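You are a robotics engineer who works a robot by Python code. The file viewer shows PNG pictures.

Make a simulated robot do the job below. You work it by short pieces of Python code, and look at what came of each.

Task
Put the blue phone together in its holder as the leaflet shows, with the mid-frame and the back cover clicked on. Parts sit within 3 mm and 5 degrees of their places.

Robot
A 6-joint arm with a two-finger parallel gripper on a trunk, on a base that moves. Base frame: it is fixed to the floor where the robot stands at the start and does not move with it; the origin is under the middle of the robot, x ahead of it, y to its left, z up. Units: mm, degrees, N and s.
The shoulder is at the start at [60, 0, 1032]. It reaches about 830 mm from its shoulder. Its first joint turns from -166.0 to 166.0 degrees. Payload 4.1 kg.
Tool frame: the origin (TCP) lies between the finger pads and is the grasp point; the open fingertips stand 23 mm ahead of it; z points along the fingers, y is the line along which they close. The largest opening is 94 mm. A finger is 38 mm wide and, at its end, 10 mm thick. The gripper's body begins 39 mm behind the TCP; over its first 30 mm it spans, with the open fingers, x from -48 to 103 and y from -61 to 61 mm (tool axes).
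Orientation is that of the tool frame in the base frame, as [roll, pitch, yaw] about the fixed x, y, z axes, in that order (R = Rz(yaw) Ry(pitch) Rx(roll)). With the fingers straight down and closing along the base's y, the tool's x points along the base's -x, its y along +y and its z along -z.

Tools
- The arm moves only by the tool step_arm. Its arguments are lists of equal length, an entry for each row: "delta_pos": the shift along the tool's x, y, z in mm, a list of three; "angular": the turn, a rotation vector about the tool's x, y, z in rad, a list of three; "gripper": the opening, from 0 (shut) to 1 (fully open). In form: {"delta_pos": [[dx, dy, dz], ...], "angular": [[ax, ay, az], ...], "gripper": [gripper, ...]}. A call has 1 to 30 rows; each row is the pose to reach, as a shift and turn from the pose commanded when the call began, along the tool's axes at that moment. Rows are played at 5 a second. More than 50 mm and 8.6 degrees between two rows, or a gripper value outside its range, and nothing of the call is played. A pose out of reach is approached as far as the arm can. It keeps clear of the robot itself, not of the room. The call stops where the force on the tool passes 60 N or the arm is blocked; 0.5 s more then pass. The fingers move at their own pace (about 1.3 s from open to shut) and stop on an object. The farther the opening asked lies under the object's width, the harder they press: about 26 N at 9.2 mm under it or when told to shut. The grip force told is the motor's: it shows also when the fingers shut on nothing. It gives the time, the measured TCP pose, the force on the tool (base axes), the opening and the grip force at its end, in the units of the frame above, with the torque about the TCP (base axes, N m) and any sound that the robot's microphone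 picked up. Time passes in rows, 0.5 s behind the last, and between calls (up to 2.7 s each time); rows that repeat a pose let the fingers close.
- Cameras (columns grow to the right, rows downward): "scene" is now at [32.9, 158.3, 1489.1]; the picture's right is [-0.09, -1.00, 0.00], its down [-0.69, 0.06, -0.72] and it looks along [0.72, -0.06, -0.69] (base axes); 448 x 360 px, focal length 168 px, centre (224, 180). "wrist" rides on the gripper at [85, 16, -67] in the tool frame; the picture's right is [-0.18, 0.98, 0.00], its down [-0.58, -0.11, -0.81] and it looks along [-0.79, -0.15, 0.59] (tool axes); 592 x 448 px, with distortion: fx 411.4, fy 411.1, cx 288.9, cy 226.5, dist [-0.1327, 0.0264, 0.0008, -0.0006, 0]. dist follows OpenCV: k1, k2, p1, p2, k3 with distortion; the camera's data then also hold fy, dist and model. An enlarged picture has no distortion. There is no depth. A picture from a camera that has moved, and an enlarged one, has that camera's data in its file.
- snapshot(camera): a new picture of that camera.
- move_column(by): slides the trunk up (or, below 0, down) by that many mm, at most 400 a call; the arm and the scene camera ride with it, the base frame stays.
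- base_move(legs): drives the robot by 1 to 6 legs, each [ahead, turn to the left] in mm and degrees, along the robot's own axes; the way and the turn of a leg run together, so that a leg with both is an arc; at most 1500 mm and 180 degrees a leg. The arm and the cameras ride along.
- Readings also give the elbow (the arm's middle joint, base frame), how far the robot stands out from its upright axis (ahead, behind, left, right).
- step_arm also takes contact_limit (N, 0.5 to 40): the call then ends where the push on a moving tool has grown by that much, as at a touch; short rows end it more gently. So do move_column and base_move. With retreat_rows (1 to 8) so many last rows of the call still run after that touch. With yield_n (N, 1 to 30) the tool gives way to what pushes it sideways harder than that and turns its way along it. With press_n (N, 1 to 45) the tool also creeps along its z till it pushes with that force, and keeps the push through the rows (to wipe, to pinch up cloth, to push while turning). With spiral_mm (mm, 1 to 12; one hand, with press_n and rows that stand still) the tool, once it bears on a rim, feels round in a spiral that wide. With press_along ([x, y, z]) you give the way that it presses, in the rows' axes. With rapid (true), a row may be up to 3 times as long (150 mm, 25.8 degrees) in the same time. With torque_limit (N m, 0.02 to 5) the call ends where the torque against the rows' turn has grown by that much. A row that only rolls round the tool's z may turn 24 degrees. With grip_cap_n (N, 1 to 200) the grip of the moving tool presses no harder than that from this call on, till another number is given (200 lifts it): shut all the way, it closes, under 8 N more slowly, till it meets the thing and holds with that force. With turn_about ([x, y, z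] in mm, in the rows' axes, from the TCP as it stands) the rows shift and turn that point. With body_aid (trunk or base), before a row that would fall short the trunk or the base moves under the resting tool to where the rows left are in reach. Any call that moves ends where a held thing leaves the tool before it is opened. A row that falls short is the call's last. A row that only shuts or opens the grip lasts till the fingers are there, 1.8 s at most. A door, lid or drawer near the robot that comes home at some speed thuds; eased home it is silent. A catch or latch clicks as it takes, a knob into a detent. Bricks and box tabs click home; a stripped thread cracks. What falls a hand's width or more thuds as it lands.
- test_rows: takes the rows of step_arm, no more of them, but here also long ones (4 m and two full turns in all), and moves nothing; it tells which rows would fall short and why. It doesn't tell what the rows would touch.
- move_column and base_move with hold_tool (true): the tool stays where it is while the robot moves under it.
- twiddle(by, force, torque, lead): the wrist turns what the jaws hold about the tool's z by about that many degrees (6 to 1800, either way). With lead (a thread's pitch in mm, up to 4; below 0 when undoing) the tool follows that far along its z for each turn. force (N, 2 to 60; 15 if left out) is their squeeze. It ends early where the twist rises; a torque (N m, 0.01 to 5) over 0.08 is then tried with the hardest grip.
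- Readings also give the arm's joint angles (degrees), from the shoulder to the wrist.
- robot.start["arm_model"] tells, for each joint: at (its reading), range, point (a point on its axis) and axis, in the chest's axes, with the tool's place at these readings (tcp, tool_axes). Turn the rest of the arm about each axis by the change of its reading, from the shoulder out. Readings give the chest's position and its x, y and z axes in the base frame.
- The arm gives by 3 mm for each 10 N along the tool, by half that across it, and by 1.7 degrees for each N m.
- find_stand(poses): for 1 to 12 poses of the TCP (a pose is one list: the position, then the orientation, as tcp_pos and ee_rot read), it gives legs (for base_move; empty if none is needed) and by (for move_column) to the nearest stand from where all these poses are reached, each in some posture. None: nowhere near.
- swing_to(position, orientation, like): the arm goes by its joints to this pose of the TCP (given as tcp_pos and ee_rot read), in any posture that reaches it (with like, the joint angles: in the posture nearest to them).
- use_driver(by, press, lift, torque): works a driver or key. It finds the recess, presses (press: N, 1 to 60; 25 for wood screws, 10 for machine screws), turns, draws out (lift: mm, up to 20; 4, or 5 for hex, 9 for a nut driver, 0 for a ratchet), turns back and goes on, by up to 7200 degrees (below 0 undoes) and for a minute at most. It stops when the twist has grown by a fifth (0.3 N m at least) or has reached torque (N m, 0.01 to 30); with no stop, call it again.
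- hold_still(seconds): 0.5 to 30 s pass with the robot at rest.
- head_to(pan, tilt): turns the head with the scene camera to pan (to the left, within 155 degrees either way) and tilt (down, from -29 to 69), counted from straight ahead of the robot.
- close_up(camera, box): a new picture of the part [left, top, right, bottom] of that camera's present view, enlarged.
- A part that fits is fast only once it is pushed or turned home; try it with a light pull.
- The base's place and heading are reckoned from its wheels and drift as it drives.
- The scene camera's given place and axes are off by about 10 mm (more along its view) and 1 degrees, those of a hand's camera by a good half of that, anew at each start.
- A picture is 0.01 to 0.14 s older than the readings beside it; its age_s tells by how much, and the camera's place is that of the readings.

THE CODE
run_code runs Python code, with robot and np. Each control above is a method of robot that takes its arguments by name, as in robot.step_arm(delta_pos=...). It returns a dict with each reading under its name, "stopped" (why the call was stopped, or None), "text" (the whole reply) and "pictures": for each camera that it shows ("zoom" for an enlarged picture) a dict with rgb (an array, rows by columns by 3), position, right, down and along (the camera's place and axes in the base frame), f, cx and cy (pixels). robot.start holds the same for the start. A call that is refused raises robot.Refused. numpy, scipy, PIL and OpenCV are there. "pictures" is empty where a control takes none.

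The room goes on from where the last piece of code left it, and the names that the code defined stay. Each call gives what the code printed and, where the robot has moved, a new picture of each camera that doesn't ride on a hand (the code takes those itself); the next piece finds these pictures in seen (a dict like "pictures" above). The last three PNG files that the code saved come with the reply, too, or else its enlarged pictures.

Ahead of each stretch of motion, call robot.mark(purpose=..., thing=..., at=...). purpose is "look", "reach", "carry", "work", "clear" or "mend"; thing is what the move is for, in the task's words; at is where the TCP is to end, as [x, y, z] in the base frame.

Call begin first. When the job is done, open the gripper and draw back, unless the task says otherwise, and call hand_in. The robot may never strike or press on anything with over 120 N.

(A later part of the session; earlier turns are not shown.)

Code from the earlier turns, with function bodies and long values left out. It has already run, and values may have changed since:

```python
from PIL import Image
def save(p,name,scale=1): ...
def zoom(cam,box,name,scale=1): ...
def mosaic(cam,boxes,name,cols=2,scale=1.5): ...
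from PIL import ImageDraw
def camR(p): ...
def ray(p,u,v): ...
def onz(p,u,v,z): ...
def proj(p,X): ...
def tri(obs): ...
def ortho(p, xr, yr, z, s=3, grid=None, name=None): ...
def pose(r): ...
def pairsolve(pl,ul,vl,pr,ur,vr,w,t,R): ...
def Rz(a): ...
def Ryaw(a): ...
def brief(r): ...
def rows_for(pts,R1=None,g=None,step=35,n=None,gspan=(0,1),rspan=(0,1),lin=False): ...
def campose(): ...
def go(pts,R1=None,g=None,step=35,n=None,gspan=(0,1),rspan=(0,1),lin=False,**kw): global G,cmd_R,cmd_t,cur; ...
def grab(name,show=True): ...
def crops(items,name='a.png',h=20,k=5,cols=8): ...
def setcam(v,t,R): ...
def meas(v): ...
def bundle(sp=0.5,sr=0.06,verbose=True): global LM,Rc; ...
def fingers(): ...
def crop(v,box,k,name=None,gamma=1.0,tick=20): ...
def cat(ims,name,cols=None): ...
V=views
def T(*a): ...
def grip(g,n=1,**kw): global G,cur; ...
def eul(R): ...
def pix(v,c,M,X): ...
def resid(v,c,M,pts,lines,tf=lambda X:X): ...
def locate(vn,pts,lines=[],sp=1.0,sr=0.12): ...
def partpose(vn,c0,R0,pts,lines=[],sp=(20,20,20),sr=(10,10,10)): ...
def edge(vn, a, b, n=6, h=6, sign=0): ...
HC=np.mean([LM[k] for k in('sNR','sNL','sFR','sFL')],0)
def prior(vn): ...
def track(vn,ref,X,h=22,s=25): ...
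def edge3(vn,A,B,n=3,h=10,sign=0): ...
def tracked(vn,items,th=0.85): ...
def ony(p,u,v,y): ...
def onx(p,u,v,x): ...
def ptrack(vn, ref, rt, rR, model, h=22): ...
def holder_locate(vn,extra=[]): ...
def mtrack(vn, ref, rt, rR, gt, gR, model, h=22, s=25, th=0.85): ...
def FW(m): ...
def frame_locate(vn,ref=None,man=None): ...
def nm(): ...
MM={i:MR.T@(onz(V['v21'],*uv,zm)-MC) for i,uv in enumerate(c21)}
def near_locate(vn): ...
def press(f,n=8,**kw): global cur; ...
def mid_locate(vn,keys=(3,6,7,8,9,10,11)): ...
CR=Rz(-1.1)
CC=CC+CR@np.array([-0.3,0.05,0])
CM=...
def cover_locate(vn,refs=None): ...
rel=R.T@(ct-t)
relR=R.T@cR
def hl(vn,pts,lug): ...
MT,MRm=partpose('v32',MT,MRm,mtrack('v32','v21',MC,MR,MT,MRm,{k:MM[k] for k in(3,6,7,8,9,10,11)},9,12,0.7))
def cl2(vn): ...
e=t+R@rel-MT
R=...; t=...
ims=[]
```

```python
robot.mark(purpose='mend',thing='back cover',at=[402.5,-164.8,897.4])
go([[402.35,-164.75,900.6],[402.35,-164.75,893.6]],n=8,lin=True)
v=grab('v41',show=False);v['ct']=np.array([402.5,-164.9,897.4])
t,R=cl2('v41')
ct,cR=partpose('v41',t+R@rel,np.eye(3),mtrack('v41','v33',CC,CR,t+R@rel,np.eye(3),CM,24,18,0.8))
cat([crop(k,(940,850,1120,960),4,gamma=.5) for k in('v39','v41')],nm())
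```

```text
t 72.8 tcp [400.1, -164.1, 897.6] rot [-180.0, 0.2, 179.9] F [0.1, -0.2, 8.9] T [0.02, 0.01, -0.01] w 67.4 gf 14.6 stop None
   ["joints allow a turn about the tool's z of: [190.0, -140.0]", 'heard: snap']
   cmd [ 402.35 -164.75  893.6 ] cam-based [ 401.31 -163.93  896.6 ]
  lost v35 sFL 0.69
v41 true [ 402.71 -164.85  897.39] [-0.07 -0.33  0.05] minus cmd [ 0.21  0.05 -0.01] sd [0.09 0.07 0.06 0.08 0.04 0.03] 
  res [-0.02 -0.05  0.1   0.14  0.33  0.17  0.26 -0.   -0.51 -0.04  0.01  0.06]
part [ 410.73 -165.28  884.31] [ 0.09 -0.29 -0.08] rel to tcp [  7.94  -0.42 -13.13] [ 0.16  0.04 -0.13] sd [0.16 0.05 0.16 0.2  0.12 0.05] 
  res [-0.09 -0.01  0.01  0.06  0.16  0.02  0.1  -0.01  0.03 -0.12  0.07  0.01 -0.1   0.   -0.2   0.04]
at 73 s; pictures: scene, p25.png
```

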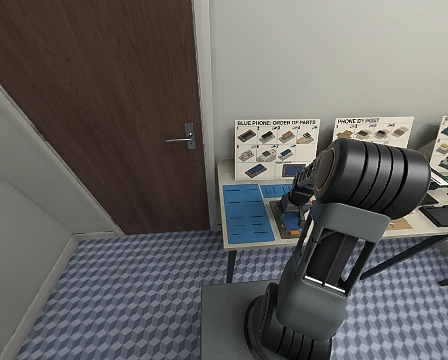

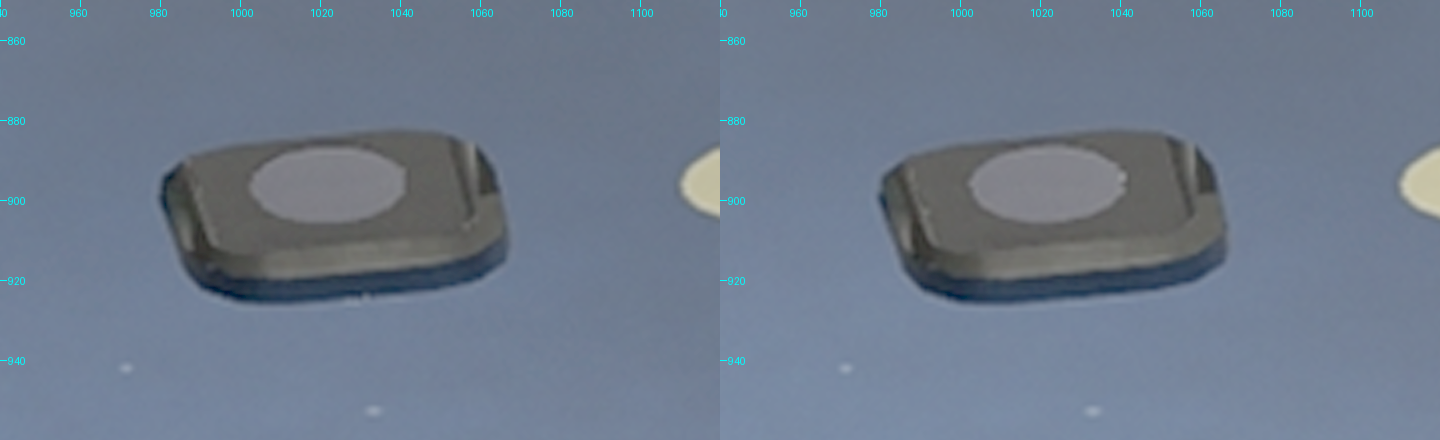

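```python
robot.mark(purpose='work',thing='back cover',at=[402.4,-164.8,897.8])
rows,_=rows_for([[402.35,-164.75,897.8]],n=3)
for k in rows: rows[k]+=[rows[k][-1]]*2
cur=robot.step_arm(**rows);brief(cur);cmd_t=np.array([402.35,-164.75,897.8])
v=grab('v42',show=False)
t,R=cl2('v42')
ct,cR=partpose('v42',t+R@rel,np.eye(3),mtrack('v42','v33',CC,CR,t+R@rel,np.eye(3),CM,24,18,0.8))
cat([crop(k,(940,850,1120,960),4,gamma=.5) for k in('v41','v42')],nm())
```

```text
t 73.9 tcp [400.1, -164.1, 897.6] rot [-180.0, 0.1, 179.8] F [-0.2, -1.6, -3.1] T [0.01, -0.04, 0.02] w 67.4 gf 15.1 stop None
   ['mean force: [0.06, -0.36, -2.46]', "joints allow a turn about the tool's z of: [190.0, -140.0]"]
  lost v35 sFL 0.73
v42 true [ 402.7  -164.78  897.45] [-0.12 -0.26  0.04] minus cmd [ 0.35 -0.03 -0.35] sd [0.09 0.07 0.06 0.08 0.04 0.03] 
  res [ 0.69 -0.01  0.18  0.39  0.47  0.01 -0.11 -0.2  -0.78  0.03  0.06 -0.16]
part [ 410.71 -165.23  884.35] [ 0.04 -0.22 -0.1 ] rel to tcp [  7.94  -0.43 -13.13] [ 0.16  0.04 -0.13] sd [0.16 0.05 0.16 0.2  0.12 0.05] 
  res [-0.09 -0.02  0.01  0.08  0.17  0.02  0.12 -0.01  0.03 -0.13  0.06 -0.01 -0.14  0.01 -0.17  0.04]
at 74 s; pictures: scene, p26.png
```

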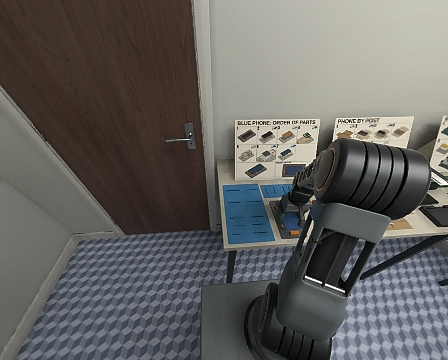

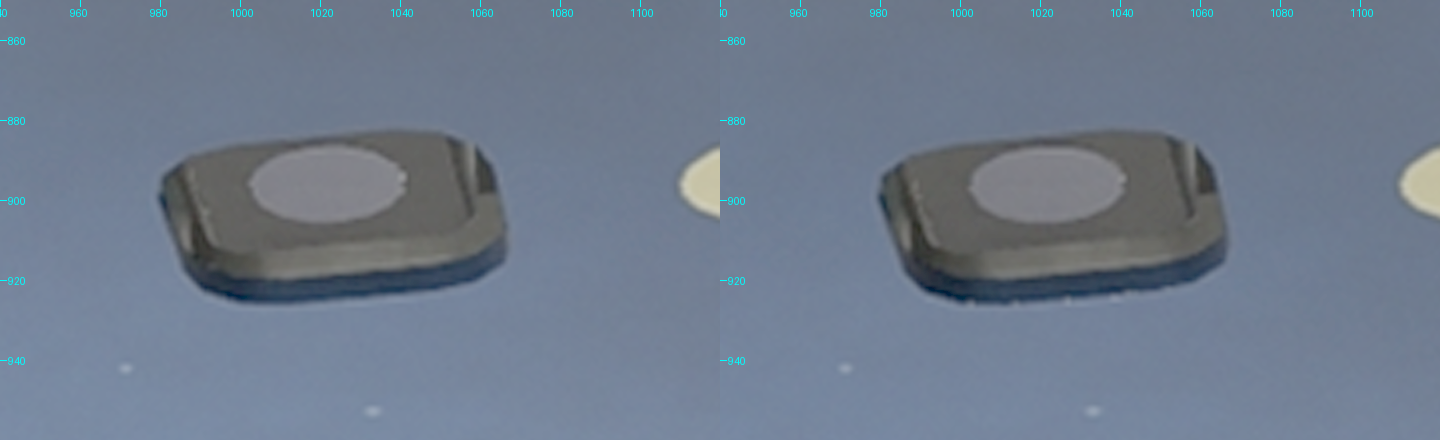

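```python
robot.mark(purpose='clear',thing='back cover',at=[310,-172,1000])
grip(1.0,grip_cap_n=200)
go([[400,-165,922],[310,-172,1000]],step=35)
v=grab('v43');prior('v43')
t,R=locate('v43',tracked('v43',[('v1',k,18) for k in('sNR','sNL','sFR','sFL')],0.7))
ct,cR=partpose('v43',ct,np.eye(3),mtrack('v43','v33',CC,CR,ct,np.eye(3),CM,12,10,0.7))
print('holder',HC)
p=zoom('scene',[215,170,335,260],nm(),2)
```

```text
t 74.9 tcp [401.2, -164.4, 899.5] rot [-180.0, 0.1, 179.9] F [-0.2, 0.3, -0.2] T [0.01, 0.0, 0.02] w 94.2 gf 0.1 stop None
   ['mean force: [-0.07, -0.28, -1.59]', "joints allow a turn about the tool's z of: [190.0, -140.0]"]
t 76.7 tcp [307.0, -170.8, 1000.5] rot [-180.0, 0.2, 179.9] F [-0.1, 0.1, -0.4] T [-0.01, 0.02, 0.02] w 94.2 gf 0.0 stop None
   ["joints allow a turn about the tool's z of: [200.0, -130.0]"]
   cmd [ 310. -172. 1000.] cam-based [ 309.71 -170.53 1000.3 ]
v43 true [ 309.9  -171.92 1000.57] [-0.09 -0.25 -0.03] minus cmd [-0.1   0.08  0.57] sd [0.19 0.27 0.34 0.1  0.08 0.05] 
  res [-0.11 -0.01 -0.07  0.07  0.21 -0.11 -0.02  0.08]
  lost 1 0.69
  lost 5 0.2
part [ 410.62 -165.25  884.28] [-0.05 -0.07 -0.23] rel to tcp [ 100.2     6.91 -116.73] [ 0.04  0.19 -0.2 ] sd [1.35 0.1  1.37 0.49 0.44 0.14] 
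  res [-0.02  0.   -0.12  0.05  0.08 -0.05 -0.05  0.03 -0.24  0.05  0.34 -0.09]
holder [ 410.56 -165.14  865.83]
at 77 s; pictures: scene, v43.png, p27.png
```

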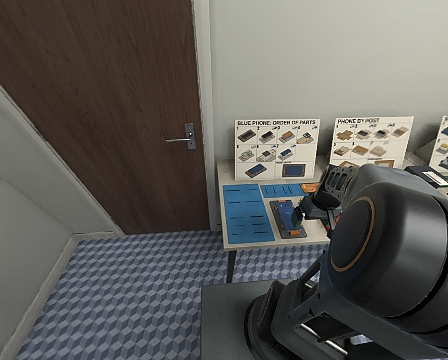

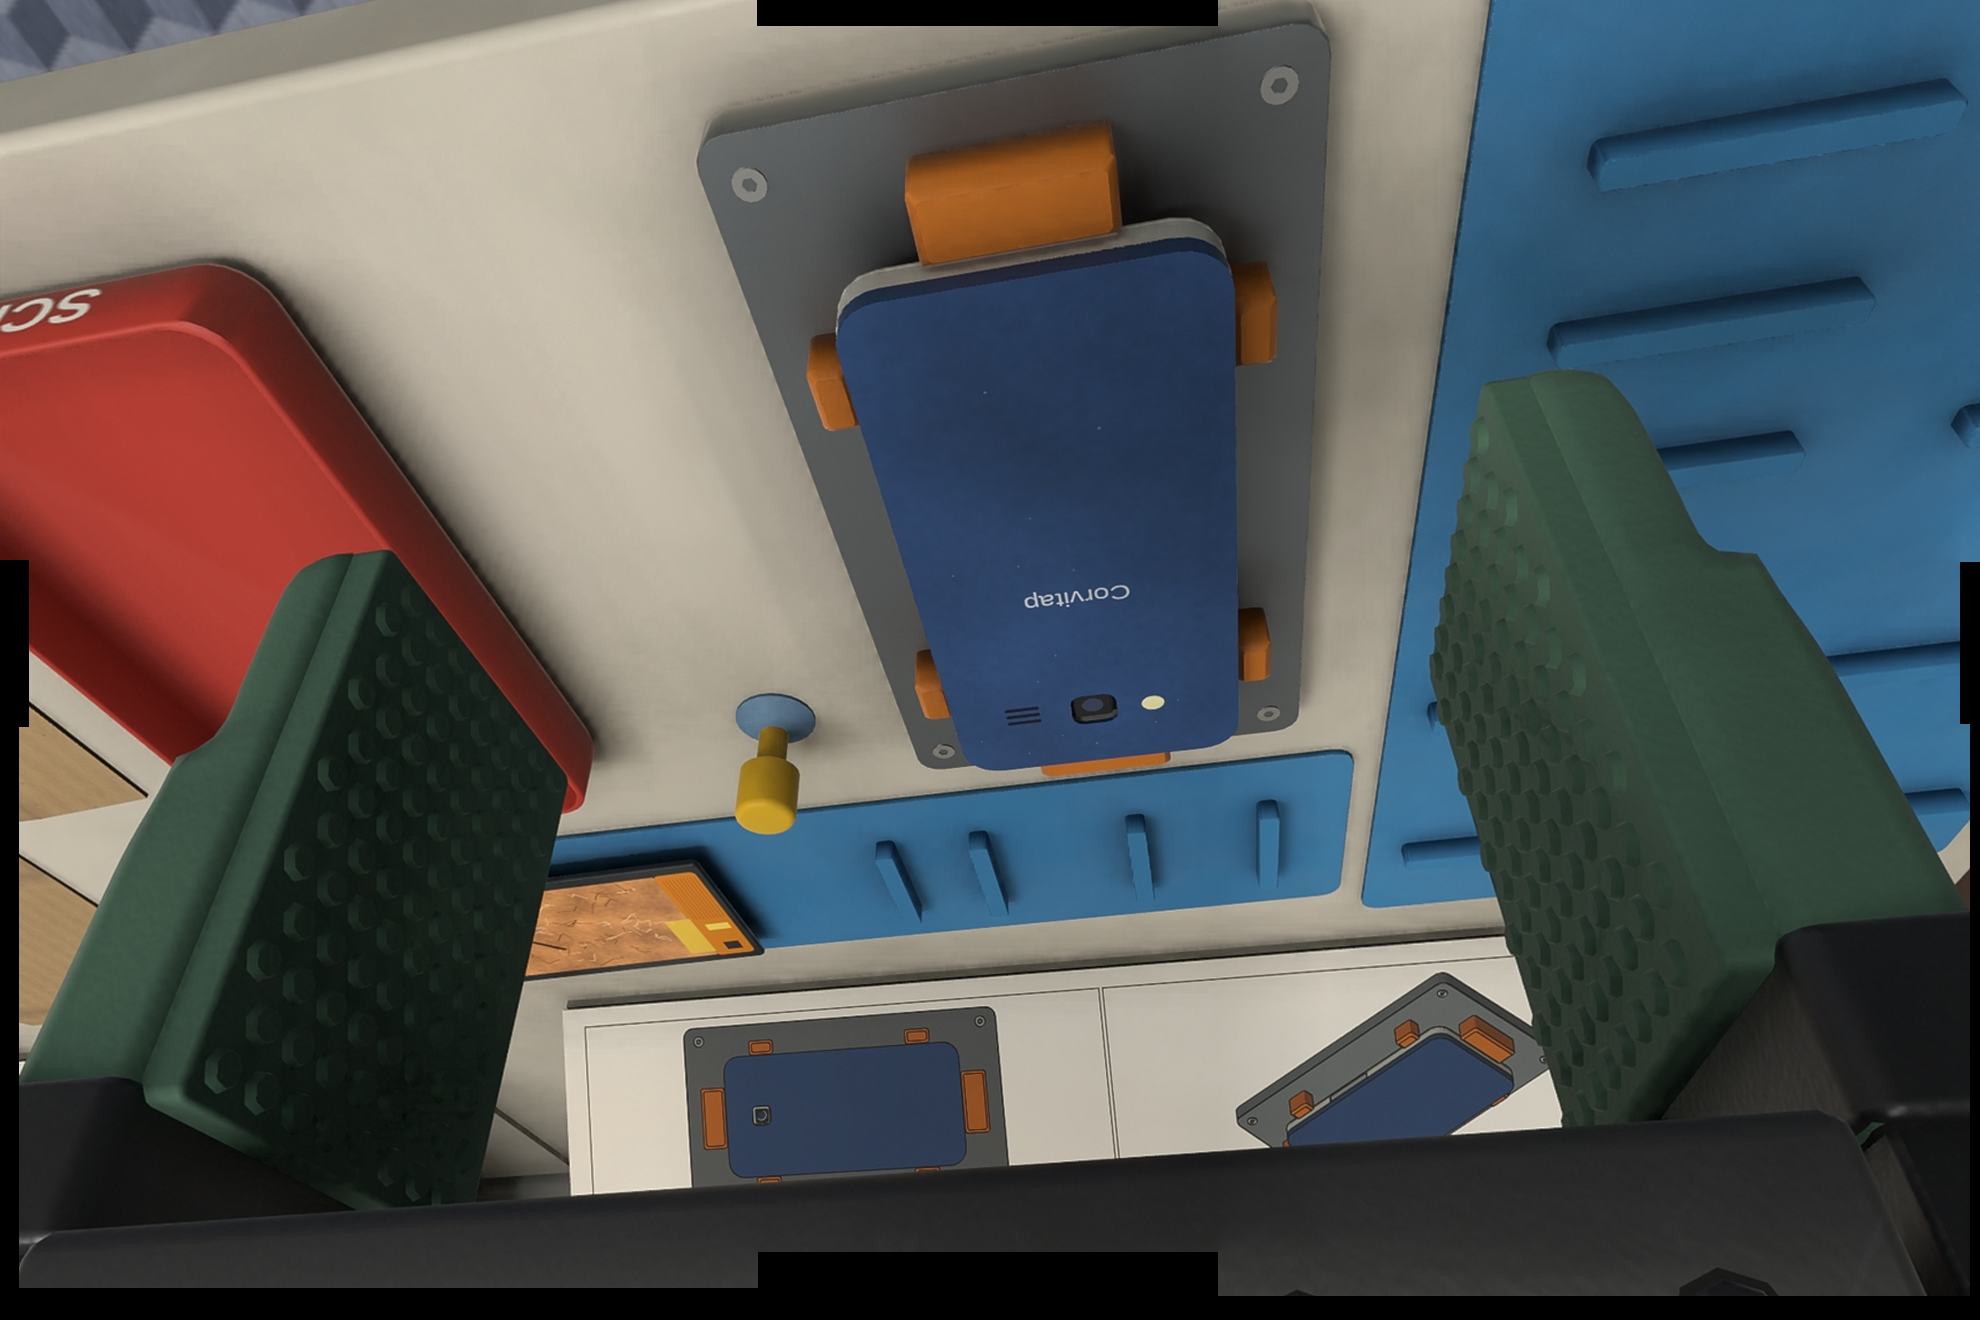

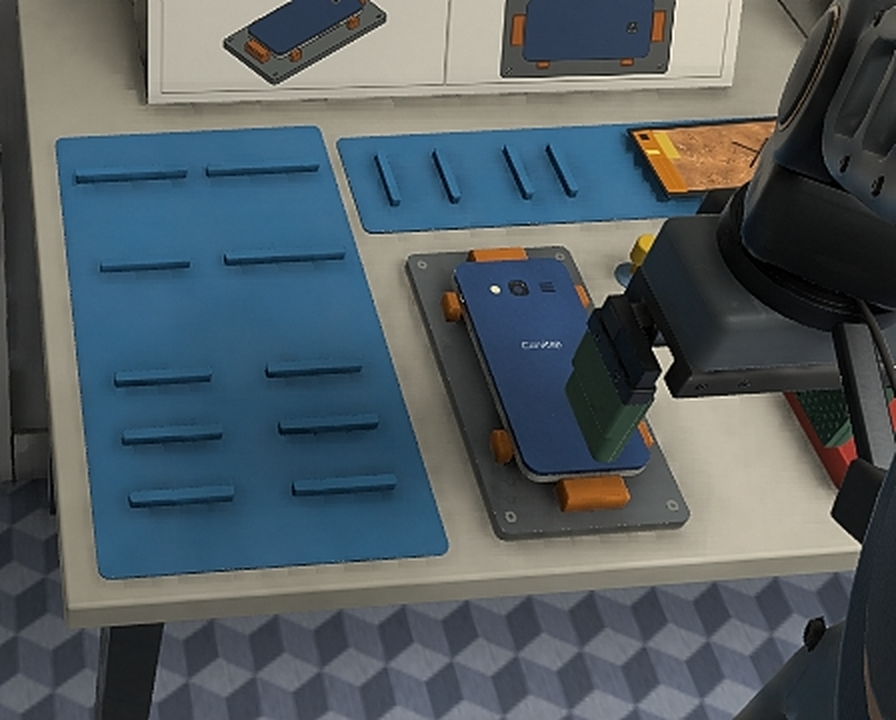

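Request:
hand_in()

```text
Handed in.
```

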